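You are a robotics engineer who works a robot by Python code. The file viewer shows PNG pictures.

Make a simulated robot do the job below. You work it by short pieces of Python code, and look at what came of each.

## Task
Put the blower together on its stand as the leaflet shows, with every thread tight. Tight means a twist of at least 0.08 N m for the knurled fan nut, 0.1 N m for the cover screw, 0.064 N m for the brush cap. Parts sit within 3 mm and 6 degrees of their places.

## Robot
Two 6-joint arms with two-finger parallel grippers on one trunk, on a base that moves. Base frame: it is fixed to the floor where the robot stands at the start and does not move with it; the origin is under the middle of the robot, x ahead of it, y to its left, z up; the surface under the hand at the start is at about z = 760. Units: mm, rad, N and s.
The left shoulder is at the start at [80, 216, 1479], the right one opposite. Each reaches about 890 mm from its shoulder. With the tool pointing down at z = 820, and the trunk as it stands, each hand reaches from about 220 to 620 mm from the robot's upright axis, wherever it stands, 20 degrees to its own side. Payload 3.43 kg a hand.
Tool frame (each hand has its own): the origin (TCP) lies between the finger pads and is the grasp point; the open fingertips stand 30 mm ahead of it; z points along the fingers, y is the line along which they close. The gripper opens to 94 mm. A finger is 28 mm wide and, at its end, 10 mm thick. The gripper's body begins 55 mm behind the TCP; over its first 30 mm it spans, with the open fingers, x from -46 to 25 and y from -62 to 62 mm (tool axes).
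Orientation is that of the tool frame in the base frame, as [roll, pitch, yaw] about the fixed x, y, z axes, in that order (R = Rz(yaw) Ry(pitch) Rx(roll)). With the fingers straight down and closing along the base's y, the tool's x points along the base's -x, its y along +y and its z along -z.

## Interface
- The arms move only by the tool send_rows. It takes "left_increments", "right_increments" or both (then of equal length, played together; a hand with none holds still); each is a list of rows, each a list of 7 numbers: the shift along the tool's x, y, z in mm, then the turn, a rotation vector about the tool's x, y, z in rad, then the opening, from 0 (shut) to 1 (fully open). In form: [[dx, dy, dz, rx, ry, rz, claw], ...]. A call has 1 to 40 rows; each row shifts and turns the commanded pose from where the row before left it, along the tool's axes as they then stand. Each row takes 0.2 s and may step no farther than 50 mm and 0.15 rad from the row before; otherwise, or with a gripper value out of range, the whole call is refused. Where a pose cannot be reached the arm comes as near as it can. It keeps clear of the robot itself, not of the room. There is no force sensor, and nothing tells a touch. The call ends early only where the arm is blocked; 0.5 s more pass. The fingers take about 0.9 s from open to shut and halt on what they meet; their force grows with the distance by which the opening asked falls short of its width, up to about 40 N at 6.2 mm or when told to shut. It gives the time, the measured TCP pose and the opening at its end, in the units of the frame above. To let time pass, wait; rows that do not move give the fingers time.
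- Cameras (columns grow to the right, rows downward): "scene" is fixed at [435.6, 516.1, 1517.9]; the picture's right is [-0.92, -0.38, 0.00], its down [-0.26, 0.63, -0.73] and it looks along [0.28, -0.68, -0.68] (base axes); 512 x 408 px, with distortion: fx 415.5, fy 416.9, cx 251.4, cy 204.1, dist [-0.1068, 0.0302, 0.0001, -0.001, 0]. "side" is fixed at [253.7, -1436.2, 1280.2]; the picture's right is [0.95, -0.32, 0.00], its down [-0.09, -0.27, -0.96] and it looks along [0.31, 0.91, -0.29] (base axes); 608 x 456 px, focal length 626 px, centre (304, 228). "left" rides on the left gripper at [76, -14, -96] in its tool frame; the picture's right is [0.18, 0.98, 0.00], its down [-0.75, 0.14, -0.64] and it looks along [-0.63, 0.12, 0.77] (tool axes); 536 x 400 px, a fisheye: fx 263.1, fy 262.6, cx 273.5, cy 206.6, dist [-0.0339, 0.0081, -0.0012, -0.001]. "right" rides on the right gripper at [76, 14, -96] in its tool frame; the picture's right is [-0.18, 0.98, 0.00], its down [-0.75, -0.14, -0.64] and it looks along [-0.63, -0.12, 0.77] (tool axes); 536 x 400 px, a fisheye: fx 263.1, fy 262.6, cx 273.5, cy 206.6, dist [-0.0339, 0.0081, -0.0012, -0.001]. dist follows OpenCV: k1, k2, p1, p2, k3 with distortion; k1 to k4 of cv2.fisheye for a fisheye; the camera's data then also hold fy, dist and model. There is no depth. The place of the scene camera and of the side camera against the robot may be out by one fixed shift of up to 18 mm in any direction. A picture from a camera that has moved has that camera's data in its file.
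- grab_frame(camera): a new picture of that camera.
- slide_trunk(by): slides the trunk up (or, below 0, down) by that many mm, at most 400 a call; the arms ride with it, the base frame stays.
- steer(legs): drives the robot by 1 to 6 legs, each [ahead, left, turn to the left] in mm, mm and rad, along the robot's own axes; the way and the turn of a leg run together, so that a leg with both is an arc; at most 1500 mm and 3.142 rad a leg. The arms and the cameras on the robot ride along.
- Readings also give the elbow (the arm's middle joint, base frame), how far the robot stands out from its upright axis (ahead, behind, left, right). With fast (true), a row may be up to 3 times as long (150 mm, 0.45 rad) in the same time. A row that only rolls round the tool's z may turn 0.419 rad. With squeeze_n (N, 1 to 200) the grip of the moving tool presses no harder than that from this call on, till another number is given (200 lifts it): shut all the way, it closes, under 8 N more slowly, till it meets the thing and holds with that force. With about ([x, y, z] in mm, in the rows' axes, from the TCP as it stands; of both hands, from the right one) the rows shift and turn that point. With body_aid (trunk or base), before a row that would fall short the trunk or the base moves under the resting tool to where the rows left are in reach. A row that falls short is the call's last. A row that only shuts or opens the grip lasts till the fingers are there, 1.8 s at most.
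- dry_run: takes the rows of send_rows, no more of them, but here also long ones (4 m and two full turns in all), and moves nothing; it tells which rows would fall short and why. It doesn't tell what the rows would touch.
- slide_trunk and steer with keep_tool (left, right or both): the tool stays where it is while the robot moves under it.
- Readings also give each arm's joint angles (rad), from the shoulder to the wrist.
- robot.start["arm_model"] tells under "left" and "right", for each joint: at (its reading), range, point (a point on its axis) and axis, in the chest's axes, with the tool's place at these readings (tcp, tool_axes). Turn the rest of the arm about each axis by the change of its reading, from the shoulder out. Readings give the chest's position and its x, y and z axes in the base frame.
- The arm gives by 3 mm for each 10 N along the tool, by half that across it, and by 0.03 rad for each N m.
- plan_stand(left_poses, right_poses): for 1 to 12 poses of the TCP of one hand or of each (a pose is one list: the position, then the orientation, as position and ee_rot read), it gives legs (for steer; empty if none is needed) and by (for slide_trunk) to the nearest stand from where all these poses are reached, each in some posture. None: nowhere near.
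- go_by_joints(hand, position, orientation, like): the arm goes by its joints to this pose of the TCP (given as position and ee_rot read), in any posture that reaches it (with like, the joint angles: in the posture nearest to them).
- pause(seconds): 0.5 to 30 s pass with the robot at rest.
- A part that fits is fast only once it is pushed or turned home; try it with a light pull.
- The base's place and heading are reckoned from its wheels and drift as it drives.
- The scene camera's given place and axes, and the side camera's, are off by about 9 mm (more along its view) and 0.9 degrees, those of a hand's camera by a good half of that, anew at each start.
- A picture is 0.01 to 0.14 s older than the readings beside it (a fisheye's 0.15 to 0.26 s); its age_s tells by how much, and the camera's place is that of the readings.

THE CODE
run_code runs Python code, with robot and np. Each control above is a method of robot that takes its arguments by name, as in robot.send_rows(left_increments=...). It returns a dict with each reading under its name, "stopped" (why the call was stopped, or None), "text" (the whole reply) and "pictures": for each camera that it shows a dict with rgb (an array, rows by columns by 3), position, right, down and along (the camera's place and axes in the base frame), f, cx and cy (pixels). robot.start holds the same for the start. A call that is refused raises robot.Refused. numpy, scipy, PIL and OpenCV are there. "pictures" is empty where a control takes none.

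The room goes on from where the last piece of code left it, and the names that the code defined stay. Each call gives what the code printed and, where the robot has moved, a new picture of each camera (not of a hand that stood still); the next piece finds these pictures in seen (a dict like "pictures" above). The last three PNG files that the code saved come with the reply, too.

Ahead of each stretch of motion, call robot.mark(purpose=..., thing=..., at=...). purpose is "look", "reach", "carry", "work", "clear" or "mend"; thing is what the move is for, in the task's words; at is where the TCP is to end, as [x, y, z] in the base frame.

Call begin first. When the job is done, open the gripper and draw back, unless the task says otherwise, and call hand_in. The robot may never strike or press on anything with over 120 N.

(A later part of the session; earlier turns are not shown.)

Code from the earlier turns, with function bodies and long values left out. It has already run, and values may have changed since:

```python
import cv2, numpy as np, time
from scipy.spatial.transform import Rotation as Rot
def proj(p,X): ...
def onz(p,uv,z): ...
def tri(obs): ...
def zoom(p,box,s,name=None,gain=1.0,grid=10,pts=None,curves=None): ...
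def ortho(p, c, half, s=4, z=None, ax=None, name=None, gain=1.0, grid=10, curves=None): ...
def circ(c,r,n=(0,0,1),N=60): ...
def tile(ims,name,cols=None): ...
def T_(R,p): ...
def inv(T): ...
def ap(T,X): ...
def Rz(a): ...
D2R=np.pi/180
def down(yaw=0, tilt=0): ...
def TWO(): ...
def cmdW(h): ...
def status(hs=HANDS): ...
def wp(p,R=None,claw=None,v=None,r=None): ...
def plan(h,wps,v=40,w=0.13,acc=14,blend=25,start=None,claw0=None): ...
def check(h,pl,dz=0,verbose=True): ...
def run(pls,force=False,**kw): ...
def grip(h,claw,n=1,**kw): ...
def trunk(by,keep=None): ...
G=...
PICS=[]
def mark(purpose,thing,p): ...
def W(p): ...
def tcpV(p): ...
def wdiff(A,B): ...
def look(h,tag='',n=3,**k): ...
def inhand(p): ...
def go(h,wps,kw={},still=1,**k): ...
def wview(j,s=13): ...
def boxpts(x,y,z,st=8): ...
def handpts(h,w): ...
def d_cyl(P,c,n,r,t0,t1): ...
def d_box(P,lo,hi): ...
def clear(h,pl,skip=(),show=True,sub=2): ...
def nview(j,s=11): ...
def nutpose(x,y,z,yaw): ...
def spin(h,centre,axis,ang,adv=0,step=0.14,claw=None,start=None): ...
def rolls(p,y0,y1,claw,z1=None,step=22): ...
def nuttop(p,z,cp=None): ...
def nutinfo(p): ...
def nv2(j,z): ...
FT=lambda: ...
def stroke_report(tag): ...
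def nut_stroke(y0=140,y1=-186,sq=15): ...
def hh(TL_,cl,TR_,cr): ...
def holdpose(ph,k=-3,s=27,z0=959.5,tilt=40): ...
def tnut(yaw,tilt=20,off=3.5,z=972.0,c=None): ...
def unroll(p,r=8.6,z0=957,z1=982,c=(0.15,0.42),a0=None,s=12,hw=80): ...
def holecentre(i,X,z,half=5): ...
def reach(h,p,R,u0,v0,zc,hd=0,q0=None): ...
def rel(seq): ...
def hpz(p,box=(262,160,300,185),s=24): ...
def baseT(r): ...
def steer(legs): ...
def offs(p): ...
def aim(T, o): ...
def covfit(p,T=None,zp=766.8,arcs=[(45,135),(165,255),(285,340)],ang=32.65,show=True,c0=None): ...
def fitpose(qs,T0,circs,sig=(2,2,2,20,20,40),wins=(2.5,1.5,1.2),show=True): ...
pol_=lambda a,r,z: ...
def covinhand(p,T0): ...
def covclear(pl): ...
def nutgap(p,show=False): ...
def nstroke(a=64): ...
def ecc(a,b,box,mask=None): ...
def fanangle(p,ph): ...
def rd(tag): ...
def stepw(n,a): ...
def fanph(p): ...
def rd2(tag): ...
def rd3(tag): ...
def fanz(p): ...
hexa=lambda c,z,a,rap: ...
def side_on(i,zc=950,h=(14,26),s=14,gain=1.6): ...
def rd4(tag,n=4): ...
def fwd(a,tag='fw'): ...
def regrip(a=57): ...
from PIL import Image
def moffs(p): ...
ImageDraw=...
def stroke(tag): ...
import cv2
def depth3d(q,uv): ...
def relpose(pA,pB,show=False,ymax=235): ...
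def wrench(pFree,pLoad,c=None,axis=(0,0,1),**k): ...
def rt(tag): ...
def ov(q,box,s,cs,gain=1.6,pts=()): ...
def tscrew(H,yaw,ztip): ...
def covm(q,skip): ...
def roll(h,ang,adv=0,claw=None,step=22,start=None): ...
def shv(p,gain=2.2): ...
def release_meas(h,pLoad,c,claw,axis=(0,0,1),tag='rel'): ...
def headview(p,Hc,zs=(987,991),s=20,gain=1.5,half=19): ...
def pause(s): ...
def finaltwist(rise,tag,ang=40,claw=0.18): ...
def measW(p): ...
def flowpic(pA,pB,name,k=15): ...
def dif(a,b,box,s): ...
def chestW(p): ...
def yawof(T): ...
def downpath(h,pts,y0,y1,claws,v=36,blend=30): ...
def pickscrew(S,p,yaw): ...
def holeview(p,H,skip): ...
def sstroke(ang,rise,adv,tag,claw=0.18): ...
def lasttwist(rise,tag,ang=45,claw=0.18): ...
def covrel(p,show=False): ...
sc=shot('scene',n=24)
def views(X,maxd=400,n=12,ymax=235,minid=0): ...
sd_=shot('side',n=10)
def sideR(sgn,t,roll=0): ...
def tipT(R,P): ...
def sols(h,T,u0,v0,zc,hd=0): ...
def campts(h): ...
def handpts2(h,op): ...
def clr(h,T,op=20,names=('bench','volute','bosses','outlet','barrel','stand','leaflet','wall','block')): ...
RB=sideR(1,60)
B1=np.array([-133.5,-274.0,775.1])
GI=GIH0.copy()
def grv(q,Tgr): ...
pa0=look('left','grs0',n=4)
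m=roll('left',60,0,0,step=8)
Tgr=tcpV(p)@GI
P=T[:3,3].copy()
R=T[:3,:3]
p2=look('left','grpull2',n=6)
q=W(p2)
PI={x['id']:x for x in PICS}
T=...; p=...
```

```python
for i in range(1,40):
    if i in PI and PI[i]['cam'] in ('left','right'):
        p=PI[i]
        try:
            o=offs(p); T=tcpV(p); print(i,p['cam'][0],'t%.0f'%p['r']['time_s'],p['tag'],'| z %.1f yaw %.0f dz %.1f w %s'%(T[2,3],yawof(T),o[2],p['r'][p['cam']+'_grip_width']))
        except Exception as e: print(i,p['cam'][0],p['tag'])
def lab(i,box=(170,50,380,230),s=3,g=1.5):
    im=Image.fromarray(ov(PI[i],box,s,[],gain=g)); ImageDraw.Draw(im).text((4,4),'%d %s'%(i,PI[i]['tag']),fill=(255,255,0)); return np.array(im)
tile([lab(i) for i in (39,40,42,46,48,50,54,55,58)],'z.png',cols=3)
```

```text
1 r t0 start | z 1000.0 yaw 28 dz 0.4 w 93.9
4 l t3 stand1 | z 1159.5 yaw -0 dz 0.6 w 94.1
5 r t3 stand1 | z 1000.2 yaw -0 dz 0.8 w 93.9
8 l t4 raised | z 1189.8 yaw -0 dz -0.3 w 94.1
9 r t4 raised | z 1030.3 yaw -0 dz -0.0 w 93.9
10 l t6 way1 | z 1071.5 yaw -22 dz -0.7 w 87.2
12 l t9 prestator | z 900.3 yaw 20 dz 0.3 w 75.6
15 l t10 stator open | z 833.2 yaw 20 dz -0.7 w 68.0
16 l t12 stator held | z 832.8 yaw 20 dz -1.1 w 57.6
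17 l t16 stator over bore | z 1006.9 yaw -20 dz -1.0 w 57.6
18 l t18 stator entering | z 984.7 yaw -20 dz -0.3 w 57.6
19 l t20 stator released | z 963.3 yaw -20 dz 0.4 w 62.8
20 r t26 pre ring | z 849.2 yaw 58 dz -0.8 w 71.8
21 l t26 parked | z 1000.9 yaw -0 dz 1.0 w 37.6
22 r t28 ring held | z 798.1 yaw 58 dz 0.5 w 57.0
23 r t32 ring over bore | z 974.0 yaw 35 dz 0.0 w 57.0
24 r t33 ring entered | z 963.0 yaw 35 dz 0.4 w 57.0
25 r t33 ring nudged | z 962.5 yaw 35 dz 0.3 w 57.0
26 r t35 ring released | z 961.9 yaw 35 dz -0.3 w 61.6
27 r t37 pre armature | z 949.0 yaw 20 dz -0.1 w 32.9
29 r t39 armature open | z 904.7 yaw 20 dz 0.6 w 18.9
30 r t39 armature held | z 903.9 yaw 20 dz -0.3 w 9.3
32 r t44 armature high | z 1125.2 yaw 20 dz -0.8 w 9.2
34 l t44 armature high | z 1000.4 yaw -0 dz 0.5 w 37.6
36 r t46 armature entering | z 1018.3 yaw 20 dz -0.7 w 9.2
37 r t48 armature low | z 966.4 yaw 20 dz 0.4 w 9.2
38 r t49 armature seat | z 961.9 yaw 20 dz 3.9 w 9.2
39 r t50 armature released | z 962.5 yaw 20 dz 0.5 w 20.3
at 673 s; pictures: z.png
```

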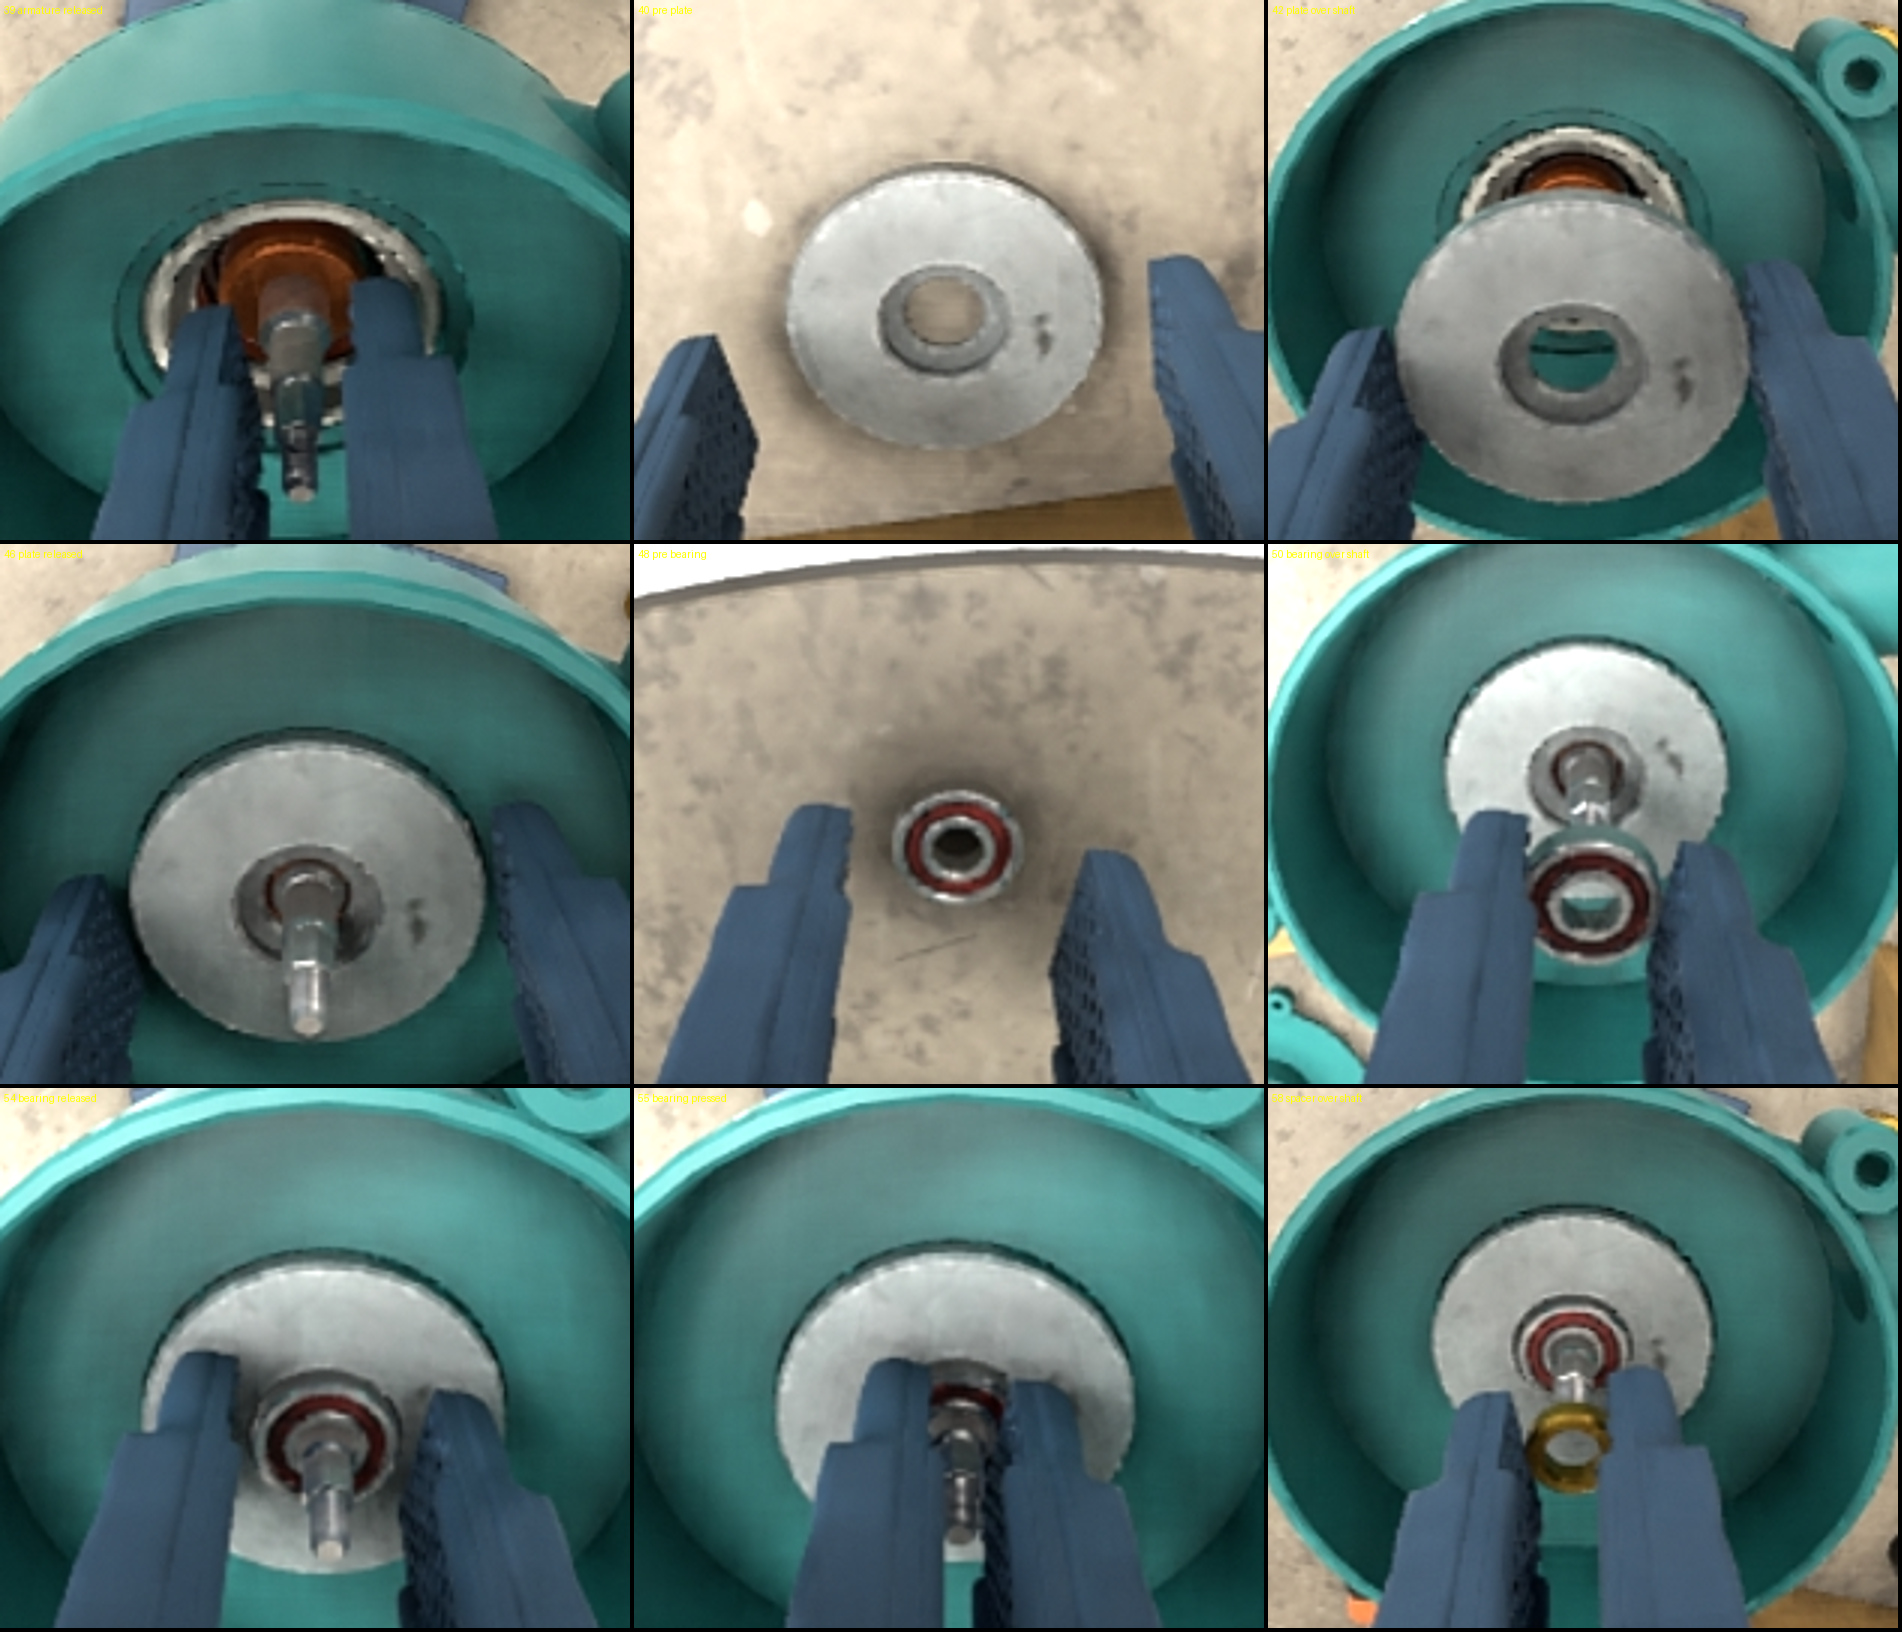

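```python
qs=W(sc); qd=W(sd_)
# leaflet corners: scene (from the enlarged crop) and side view
sc_pts={'bl':(565/9,35+1597/9),'br':(1905/9,35+965/9),'tl':(0,35+432/9),'tr':(1540/9,35-25/9)}
Image.fromarray(ov(qd,(385,90,515,300),7,[],gain=1.0)).save('z.png')
for k,u in sc_pts.items(): print(k,u,[onz(qs,np.array(u)-0.5,z).round(0) for z in (850,1100)])
```

```text
bl (62.77777777777778, 212.44444444444446) [array([228., 541., 850.]), array([ -80.,  583., 1100.])]
br (211.66666666666666, 142.22222222222223) [array([230., 105., 850.]), array([ -79.,  313., 1100.])]
tl (0, 83.0) [array([1060.,  460.,  850.]), array([ 436.,  533., 1100.])]
tr (171.11111111111111, 32.22222222222222) [array([1045., -272.,  850.]), array([ 426.,   79., 1100.])]
at 673 s; pictures: z.png
```

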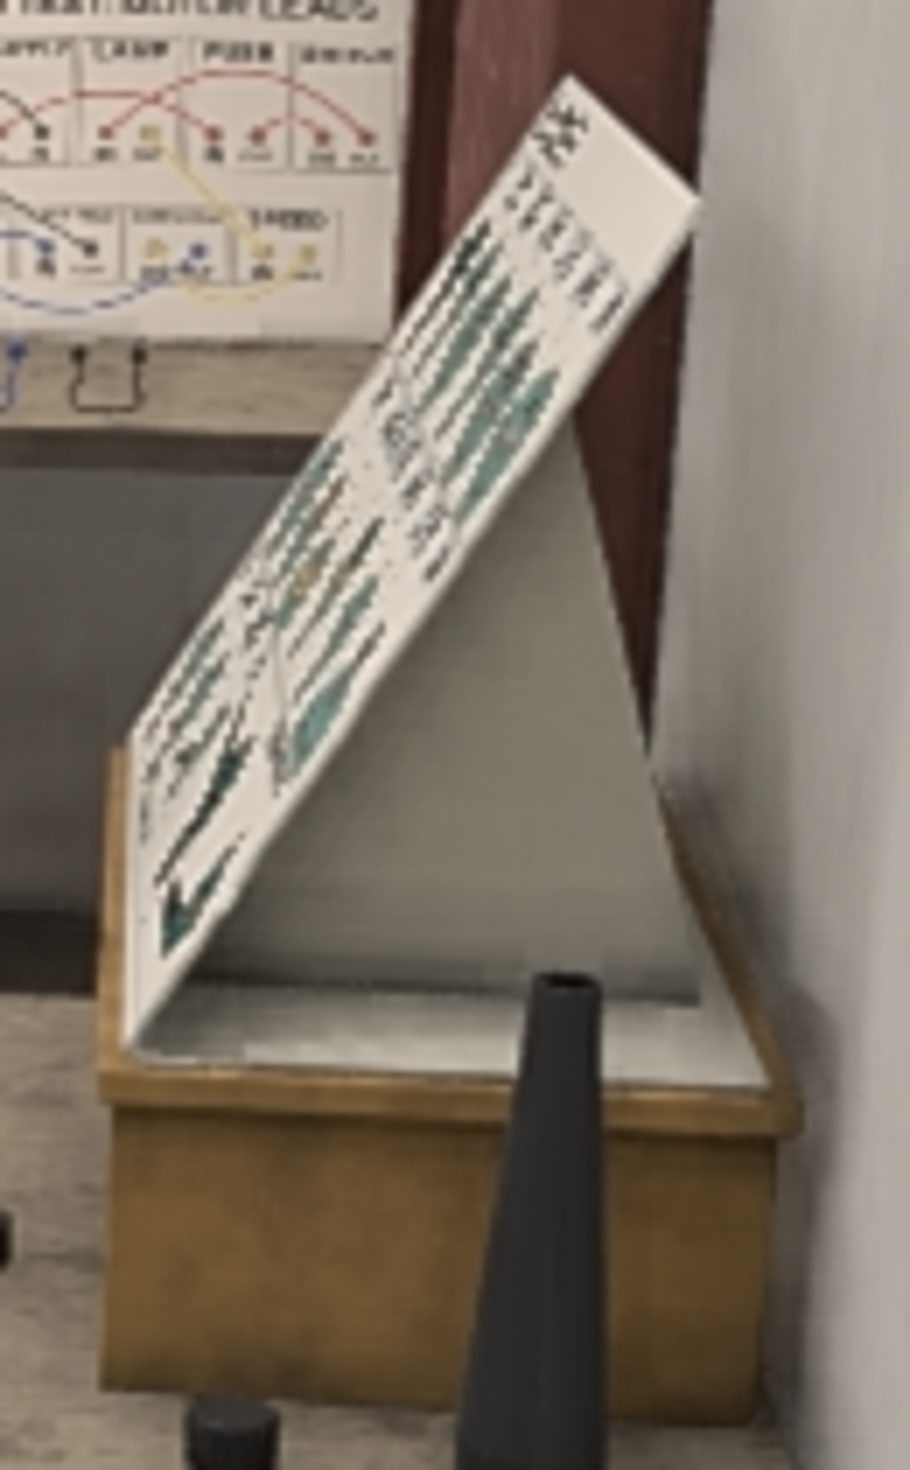

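```python
sd_pts={'bl':(385+132/7,90+728/7),'br':(385+128/7,90+1045/7),'tl':(385+570/7,90+75/7),'tr':(385+703/7,90+203/7)}
LF={}
for k in sc_pts:
    r=tri([(qs,np.array(sc_pts[k])-0.5),(qd,np.array(sd_pts[k])-0.5)]); LF[k]=np.array(r[0] if isinstance(r,tuple) else r); print(k,r)
ex=(LF['br']-LF['bl']); ex/=np.linalg.norm(ex); ey=(LF['tr']-LF['br']+LF['tl']-LF['bl']); ey-=ex*(ey@ex); ey/=np.linalg.norm(ey); LC=np.mean(list(LF.values()),0); LN=np.cross(ex,ey); print(LC,ex,ey,LN)
def leaf(q,x0=-215,x1=215,y0=-160,y1=160,s=4,gain=1.0):
    xs=np.arange(x0,x1,1/s); ys=np.arange(y1,y0,-1/s); X=LC+xs[None,:,None]*ex+ys[:,None,None]*ey
    uv=np.array(proj(q,X.reshape(-1,3))).reshape(len(ys),len(xs),2).astype(np.float32)
    return np.clip(cv2.remap(q['f32'].astype(np.float32),uv[...,0],uv[...,1],cv2.INTER_CUBIC)*gain,0,255).astype(np.uint8)
Image.fromarray(leaf(qs,gain=1.3)).save('z.png')
```

```text
bl (array([197.82, 545.41, 877.3 ]), [array([-0.5, -0.7]), array([-0.5,  0.5])])
br (array([196.08, 127.62, 876.35]), [array([0.1, 0.2]), array([ 0.2, -0.2])])
tl (array([ 348.95,  543.51, 1135.25]), [array([-0.1, -0.2]), array([-0.1,  0.1])])
tr (array([ 344.86,  125.8 , 1133.72]), [array([-0.1, -0.3]), array([-0.2,  0.3])])
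[ 271.93  335.58 1005.65] [-0. -1. -0.] [ 0.5  -0.    0.86] [-0.86  0.    0.5 ]
at 673 s; pictures: z.png
```

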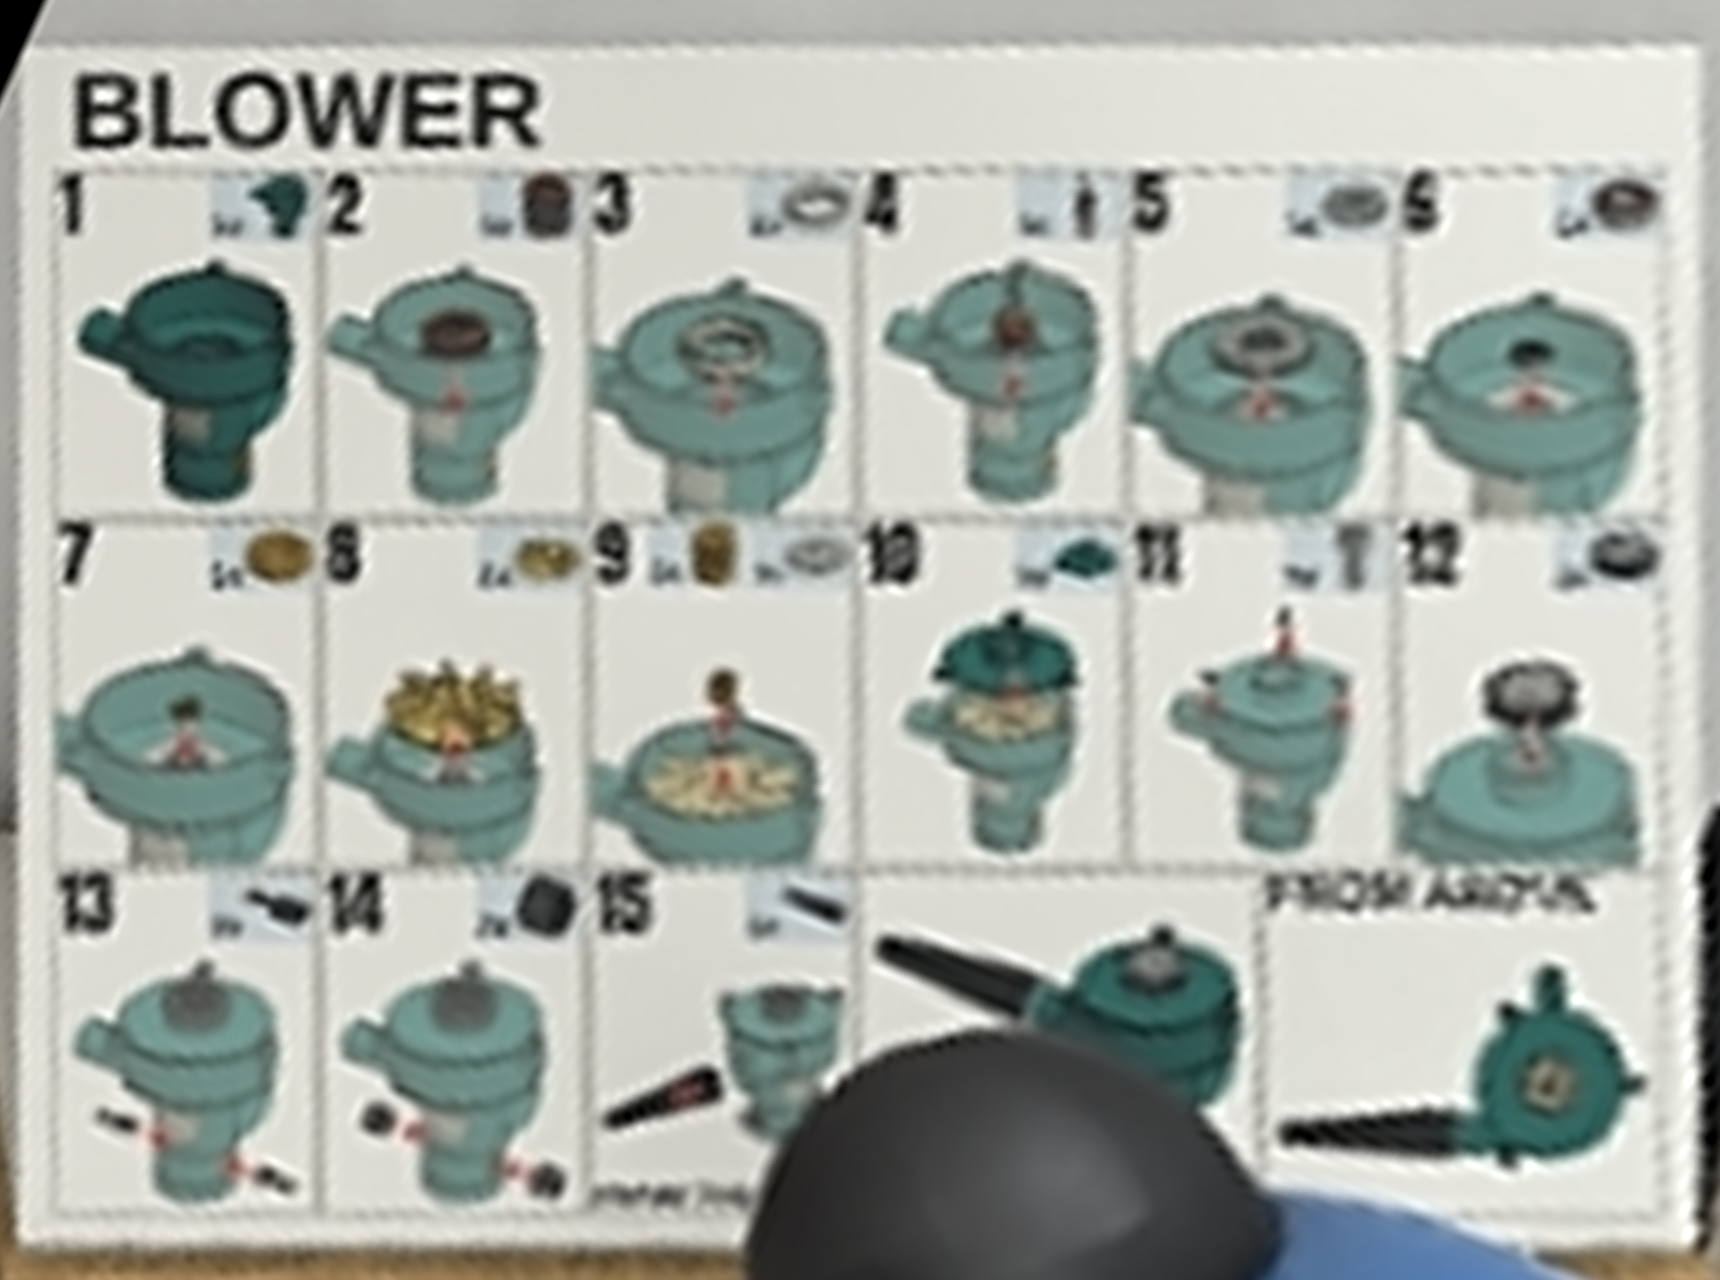

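```python
T=cmdW('left'); P=T[:3,3].copy(); R=T[:3,:3]
mark('clear','grille',[-20,240,1010])
run({'left':[(T_(R,P-[0,0,z]),0) for z in (1.5,2.5)]}); grip('left',0.74,1)
pl=plan('left',[wp(P+[0,0,18],R,0.74,v=12),wp([20,90,1034],down(-50),0.6),wp([10,240,1000],down(-20),0.45)],v=36,blend=25)
check('left',pl); clear('left',pl)
run({'left':pl+[pl[-1]]*2})
p=look('left','parked',n=5); zoom(p,(60,40,260,200),7,'z.png',gain=1.4,grid=0)
```

```text
left rows 12 worst margin,joint,row (np.float64(0.048), 5, 5) err 0.0 end q [ 0.18  0.09  0.    1.77 -0.   -1.87 -0.52]
left clearance {'volute': (17.9, 0), 'bosses': (29.5, 0), 'outlet': (31.1, 7)}
pic 425 left n 346 rms 0.07 sd [0.09 0.12 0.07] tcp [   9.42  243.23 1003.11] vis-meas [-1.5  1.4  1.2 -1.5 -0.9  0.6] vis-cmd [-0.6  3.2  3.1  6.3 -0.3 -1.2]
at 678 s; pictures: scene, left, side, z.png
```

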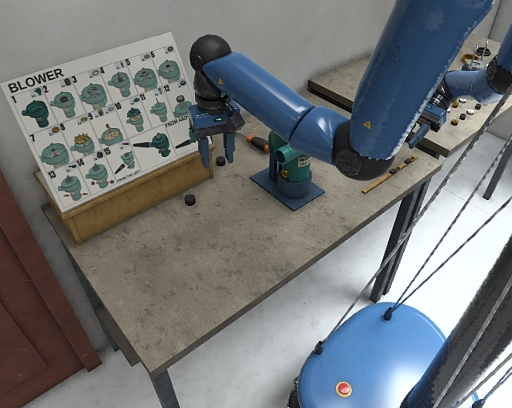

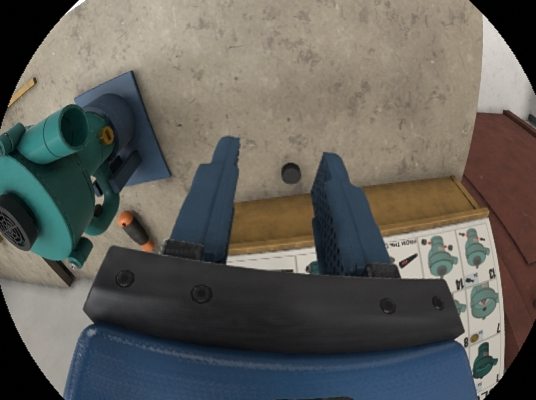

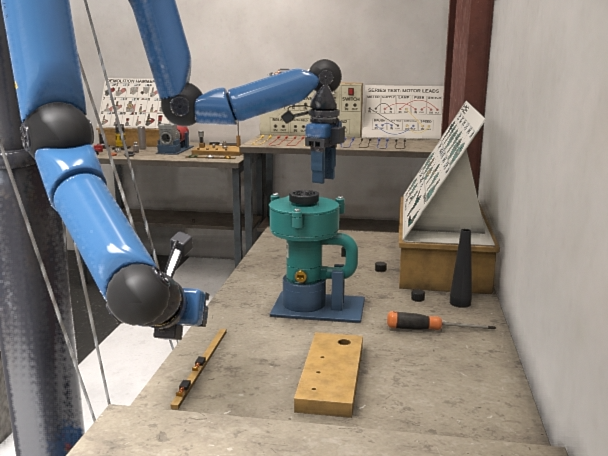

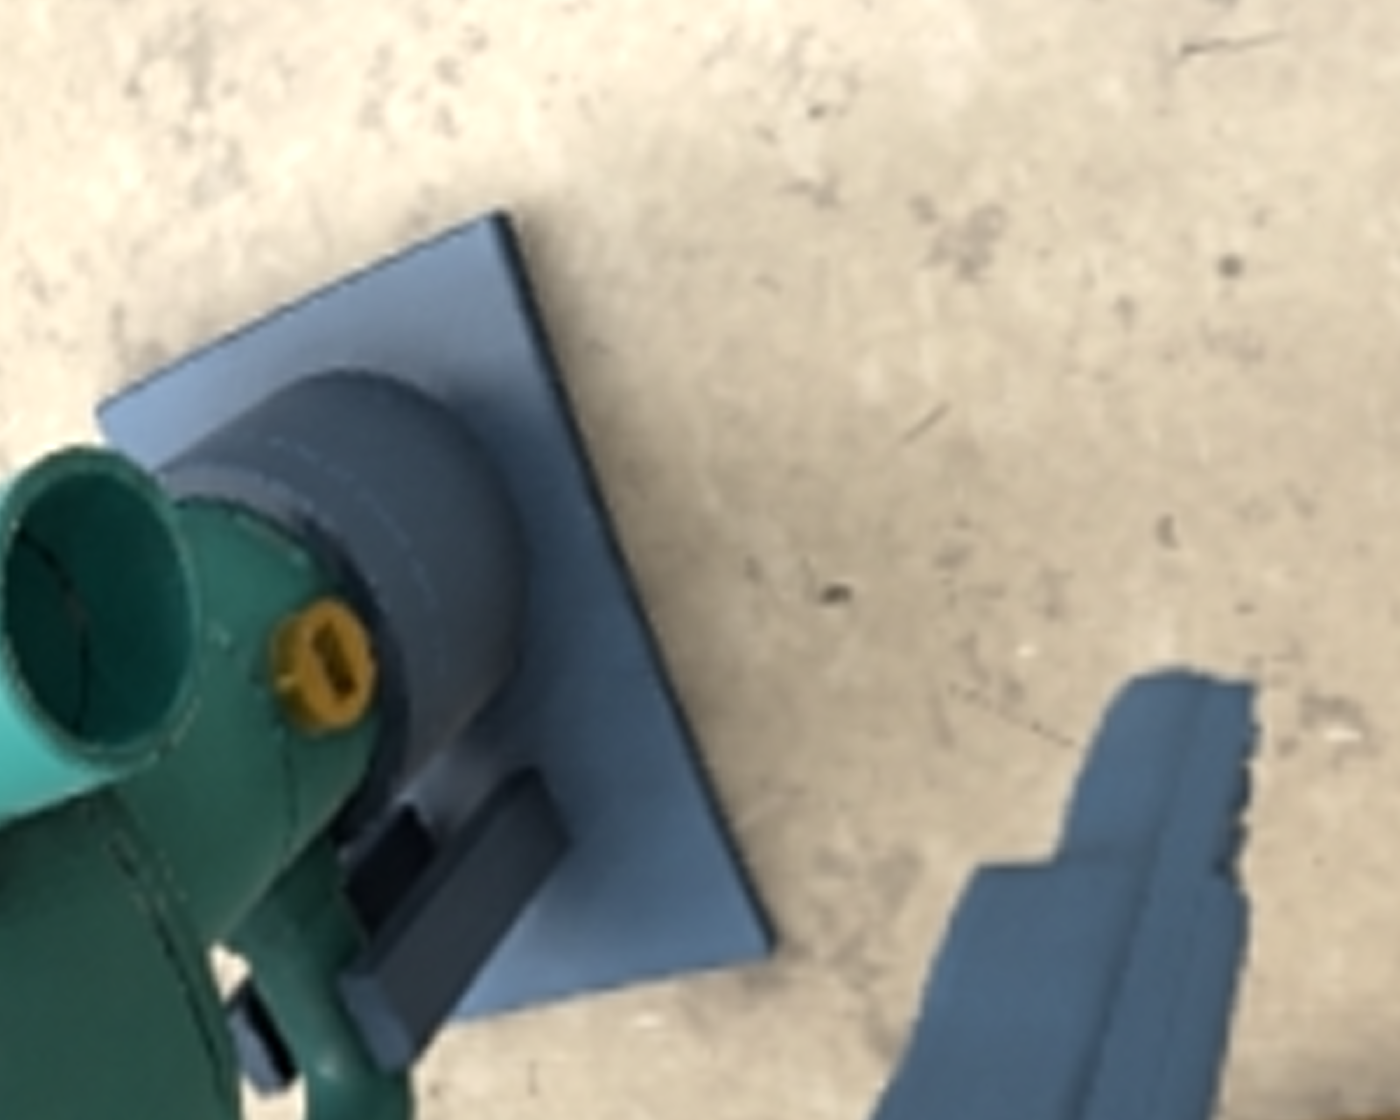

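```python
mark('reach','brush',tipT(RB,B1)[:3,3])
trunk(-60); status()
p=look('right','br1h',n=8); q=W(p)
Image.fromarray(ortho(q,[-133.5,-280,774.5],28,18,gain=1.6,grid=5)).save('z.png')
```

```text
Traceback (most recent call last):
  File "code236", line 2, in <module>
    trunk(-60); status()
                ~~~~~~^^
  File "code196", line 2, in measW
    h=p['cam']; r=p['r']; return G['TWO'][p['stand']]@T_(Rot.from_euler('xyz',r[h+'_ee_rot']).as_matrix(),np.array(r[h+'_position']))
      ~^^^^^^^
TypeError: string indices must be integers, not 'str'
at 679 s; pictures: scene, right, left, side
```

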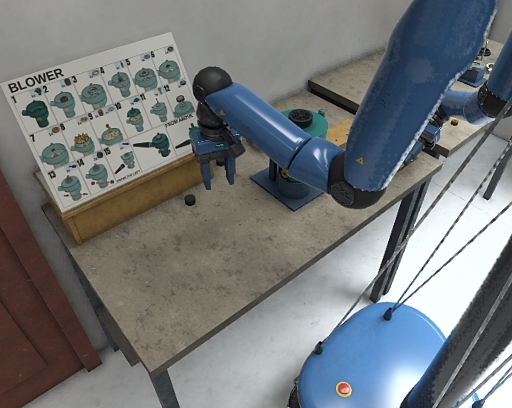

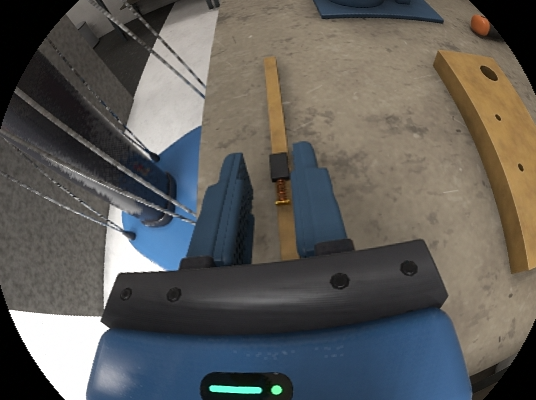

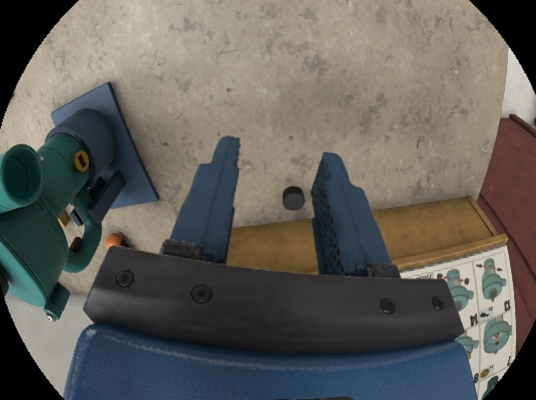

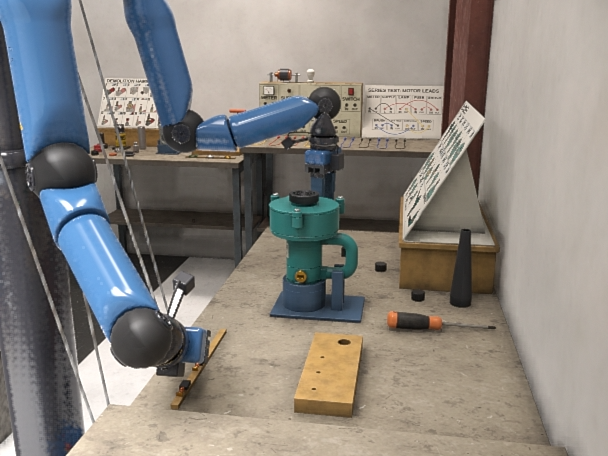

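```python
def measW(p):
    if isinstance(p,str): h=p; r=G['r']; M=TWO()
    else: h=p['cam']; r=p['r']; M=G['TWO'][p['stand']]
    return M@T_(Rot.from_euler('xyz',r[h+'_ee_rot']).as_matrix(),np.array(r[h+'_position']))
status()
p=look('right','br1h',n=8); q=W(p)
def brmodel(c,yaw=0):
    """c: centre of the carbon's front face; the brush points along +v turned by yaw"""
    def box(y0,y1,w,h):
        Pn=[]
        for a in np.linspace(-1,1,9):
            for sx in (-1,1):
                for sz in (-1,1): Pn.append([sx*w,(y0+y1)/2+a*(y1-y0)/2,sz*h])
            for y in (y0,y1):
                for s in (-1,1): Pn+= [[a*w,y,s*h],[s*w,y,a*h]]
        return np.array(Pn)
    return [ap(T_(Rz(yaw*D2R),c),B) for B in (box(-19,0,6.2,3.2),box(-36.8,-36.2,5,2.7))]
C1=np.array([-133.5,-262.6,771.3])
tile([ov(q,(255,140,305,215),13,[],gain=1.6),ov(q,(255,140,305,215),13,brmodel(C1),gain=1.6)],'z.png')
```

```text
left cmd [ 10.03 239.96 940.  ] meas-cmd [-1.71  2.83  3.15] rot(mrad,W) [ 7.8  0.6 -1.8] grip 42.0 q [0.178, 0.096, 0.0, 1.778, -0.007, -1.874, -0.529]
right cmd [-133.47 -314.02  825.1 ] meas-cmd [-1.45 -0.59 -5.55] rot(mrad,W) [ 2.1 -1.4  6.5] grip 26.3 q [0.782, 0.065, 0.0, 1.077, 0.71, -1.93, 0.752]
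t 679.4 chest [-450.62  -41.22 1445.98]
pic 426 right n 96 rms 0.06 sd [0.16 0.14 0.12] tcp [-135.36 -314.8   817.91] vis-meas [-0.4 -0.2 -1.6 -1.2  1.5 -0.8] vis-cmd [-1.9 -0.8 -7.2  0.9  0.1  5.7]
at 679 s; pictures: z.png
```

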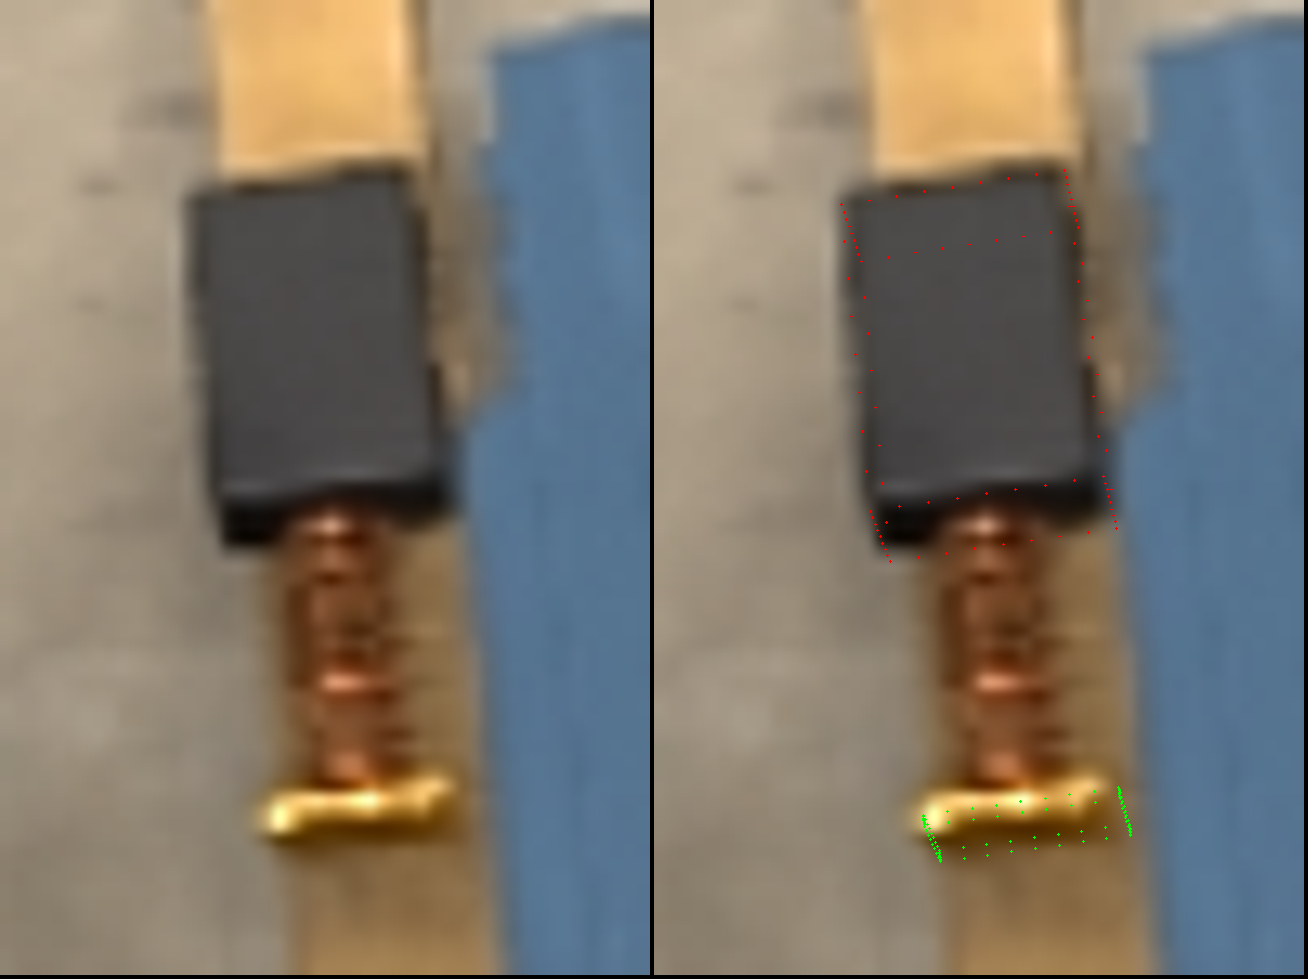

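```python
C1=np.array([-133.65,-262.2,771.3]); tb=65; RB=sideR(1,tb)
def brgrip(C,yaw=0): return T_(Rz(yaw*D2R),C)@tipT(RB,[0,-18.7+3.1+14*np.cos(tb*D2R),-2.6+14*np.sin(tb*D2R)])
Tg=brgrip(C1); BIH0=inv(Tg)@T_(np.eye(3),C1); print(BIH0)
f=lambda s:[(o[0],o[1]) for o in s if o[2][5]<0]
print('pick1',f(sols('right',Tg,-450,-42,1446)),'pick2',f(sols('right',brgrip([-134,-339.5,771.3]),-450,-42,1446)),clr('right',Tg))
TiR=T_(np.eye(3),[0,-41+10.3,841])@inv(BIH0); TiL=T_(Rz(np.pi),[0,41-10.3,841])@inv(BIH0)
print('insR',f(sols('right',TiR,-450,-42,1446)),clr('right',TiR,12)); print('insL',[(v0,f(sols('right',TiL,-450,v0,1446))) for v0 in (200,240,280,320)],clr('right',TiL,12))
print('pushR',clr('right',tipT(RB,[0,-47,845]),0),'pushL',clr('right',tipT(sideR(-1,tb),[0,47,845]),0))
```

```text
[[ 0.    0.42  0.91 -5.05]
 [ 1.    0.    0.    0.  ]
 [ 0.    0.91 -0.42 43.04]
 [ 0.    0.    0.    1.  ]]
pick1 [(0.16, 5)] pick2 [(0.18, 3)] {'bench': 8.6}
insR [(0.59, 5)] {'barrel': 1.3, 'stand': 15.3}
insL [(200, [(0.19, 5)]), (240, [(0.19, 5)]), (280, [(0.22, 5)]), (320, [(0.28, 5)])] {'outlet': 7.7, 'barrel': 0.5, 'stand': 15.0}
pushR {'barrel': 7.5, 'stand': 14.0} pushL {'outlet': 5.2, 'barrel': 6.7, 'stand': 13.4}
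at 679 s; pictures: none, as the robot has not moved
```

```python
o=offs(p); Ta=aim(Tg,o); mark('reach','brush',Ta[:3,3])
go('right',[wp(Ta[:3,3]+[0,0,6],Ta[:3,:3],0.22),wp(Ta[:3,3]+[0,0,0.5],Ta[:3,:3],0.22,v=5)],v=12,blend=4,still=4)
p=look('right','br1d',n=6); q=W(p); print(wdiff(tcpV(p),Tg).round(2))
def pad(T,op): 
    g=np.linspace(0,1,12); return ap(T,np.array([[x,s*op/2,z] for s in (-1,1) for x,z in [(-14+28*a,30) for a in g]+[(-14,30-28*a) for a in g]+[(14,30-28*a) for a in g]]))
tile([ov(q,(240,130,305,215),12,[],gain=1.8),ov(q,(240,130,305,215),12,brmodel(C1)+[pad(tcpV(p),G['r']['right_grip_width'])],gain=1.8)],'z.png')
```

```text
pic 427 right n 165 rms 0.06 sd [0.1  0.06 0.09] tcp [-134.2  -298.86  795.3 ] vis-meas [-0.4  0.9 -0.1 -0.2  0.4 -2.6] vis-cmd [-2.4 -0.6 -6.5 -0.3  6.6  5.2]
[-0.55  0.22  1.23 -1.29  6.44 -0.53]
at 681 s; pictures: scene, right, side, z.png
```

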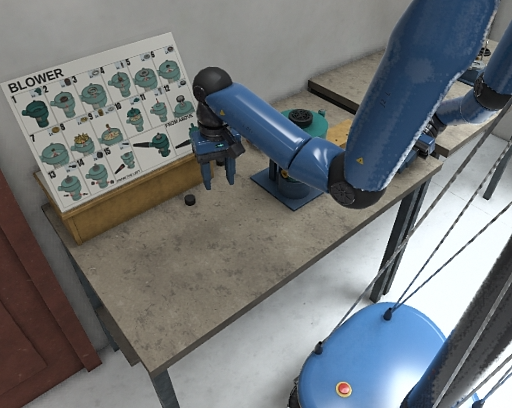

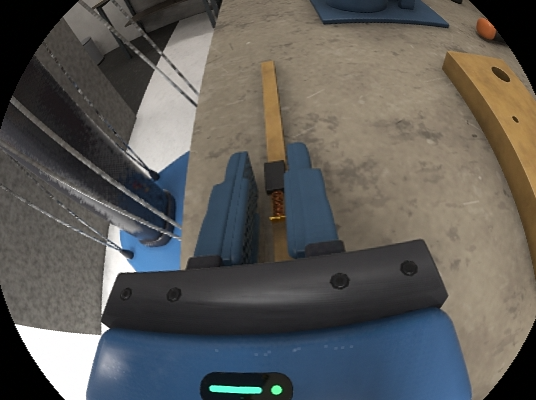

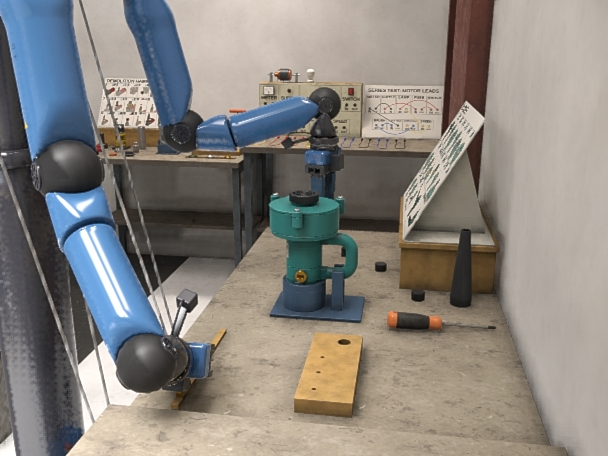

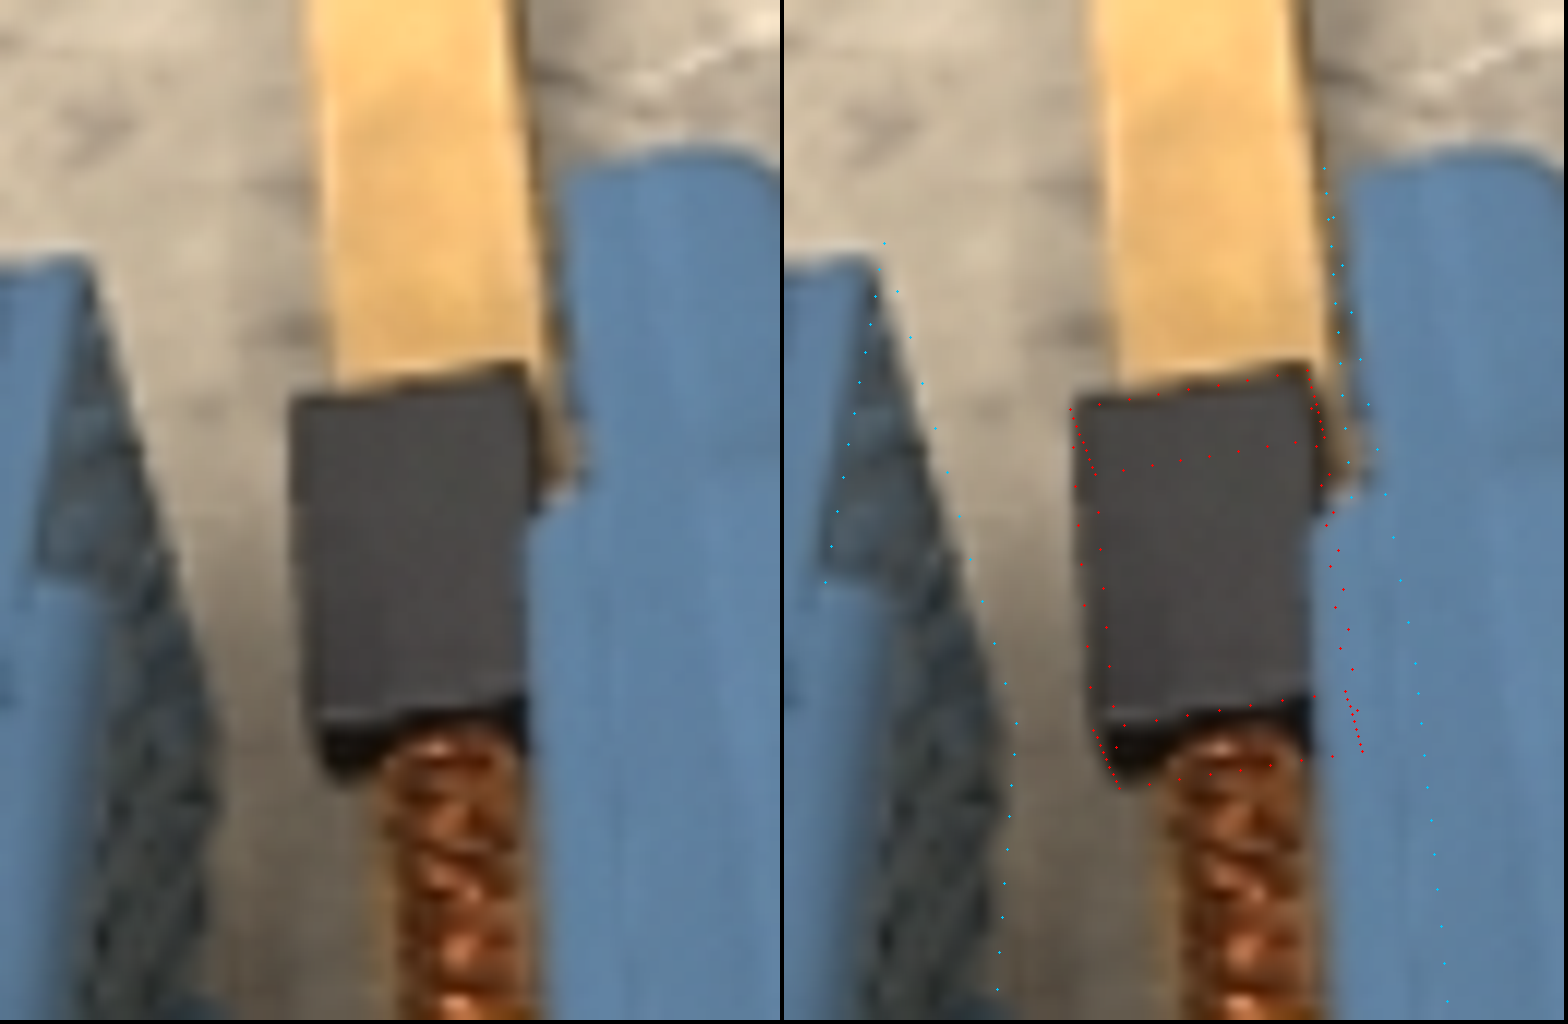

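```python
T=cmdW('right'); T2=T_(Rot.from_rotvec([0,-0.005,0]).as_matrix()@T[:3,:3],T[:3,3]+[0.5,0.2,-1.1])
run({'right':[(T2,0.22)]*2}); grip('right',0,1); pg=look('right','br1g',n=5); print(G['r']['right_grip_width'],wdiff(tcpV(pg),Tg).round(2))
BI=inv(tcpV(pg))@T_(np.eye(3),C1); BI[1,3]=0; print(BI)
mark('carry','brush',TiR[:3,3])
run({'right':[(T_(T2[:3,:3],T2[:3,3]+[0,0,z]),0) for z in (2,7,15,22,25,25,25)]})
p=look('right','br1up',n=6); print(G['r']['right_grip_width'])
def brh(p,BI,s=12,box=(245,135,300,215),g=1.8): return [ov(inhand(p),box,s,[],gain=g),ov(inhand(p),box,s,[ap(BI,B) for B in brmodel([0,0,0])],gain=g)]
tile(brh(pg,BI)[1:]+brh(p,BI),'z.png',cols=3)
```

```text
pic 428 right n 164 rms 0.06 sd [0.1  0.06 0.09] tcp [-133.47 -299.24  793.25] vis-meas [-0.2  1.  -0.7 -0.8  2.1  3.1] vis-cmd [-2.2 -1.1 -7.4  0.1 -1.2  4.9]
11.7 [ 0.18 -0.16 -0.81 -0.84 -6.37 -0.83]
[[-0.01  0.42  0.91 -4.21]
 [ 1.   -0.    0.01  0.  ]
 [ 0.    0.91 -0.42 42.85]
 [ 0.    0.    0.    1.  ]]
pic 429 right n 211 rms 0.06 sd [0.08 0.05 0.08] tcp [-133.73 -298.8   818.86] vis-meas [-0.1  1.2 -0.7 -1.1  1.5  1.5] vis-cmd [-2.5 -0.7 -6.8 -0.3 -1.   5.1]
11.7
at 684 s; pictures: scene, right, side, z.png
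```

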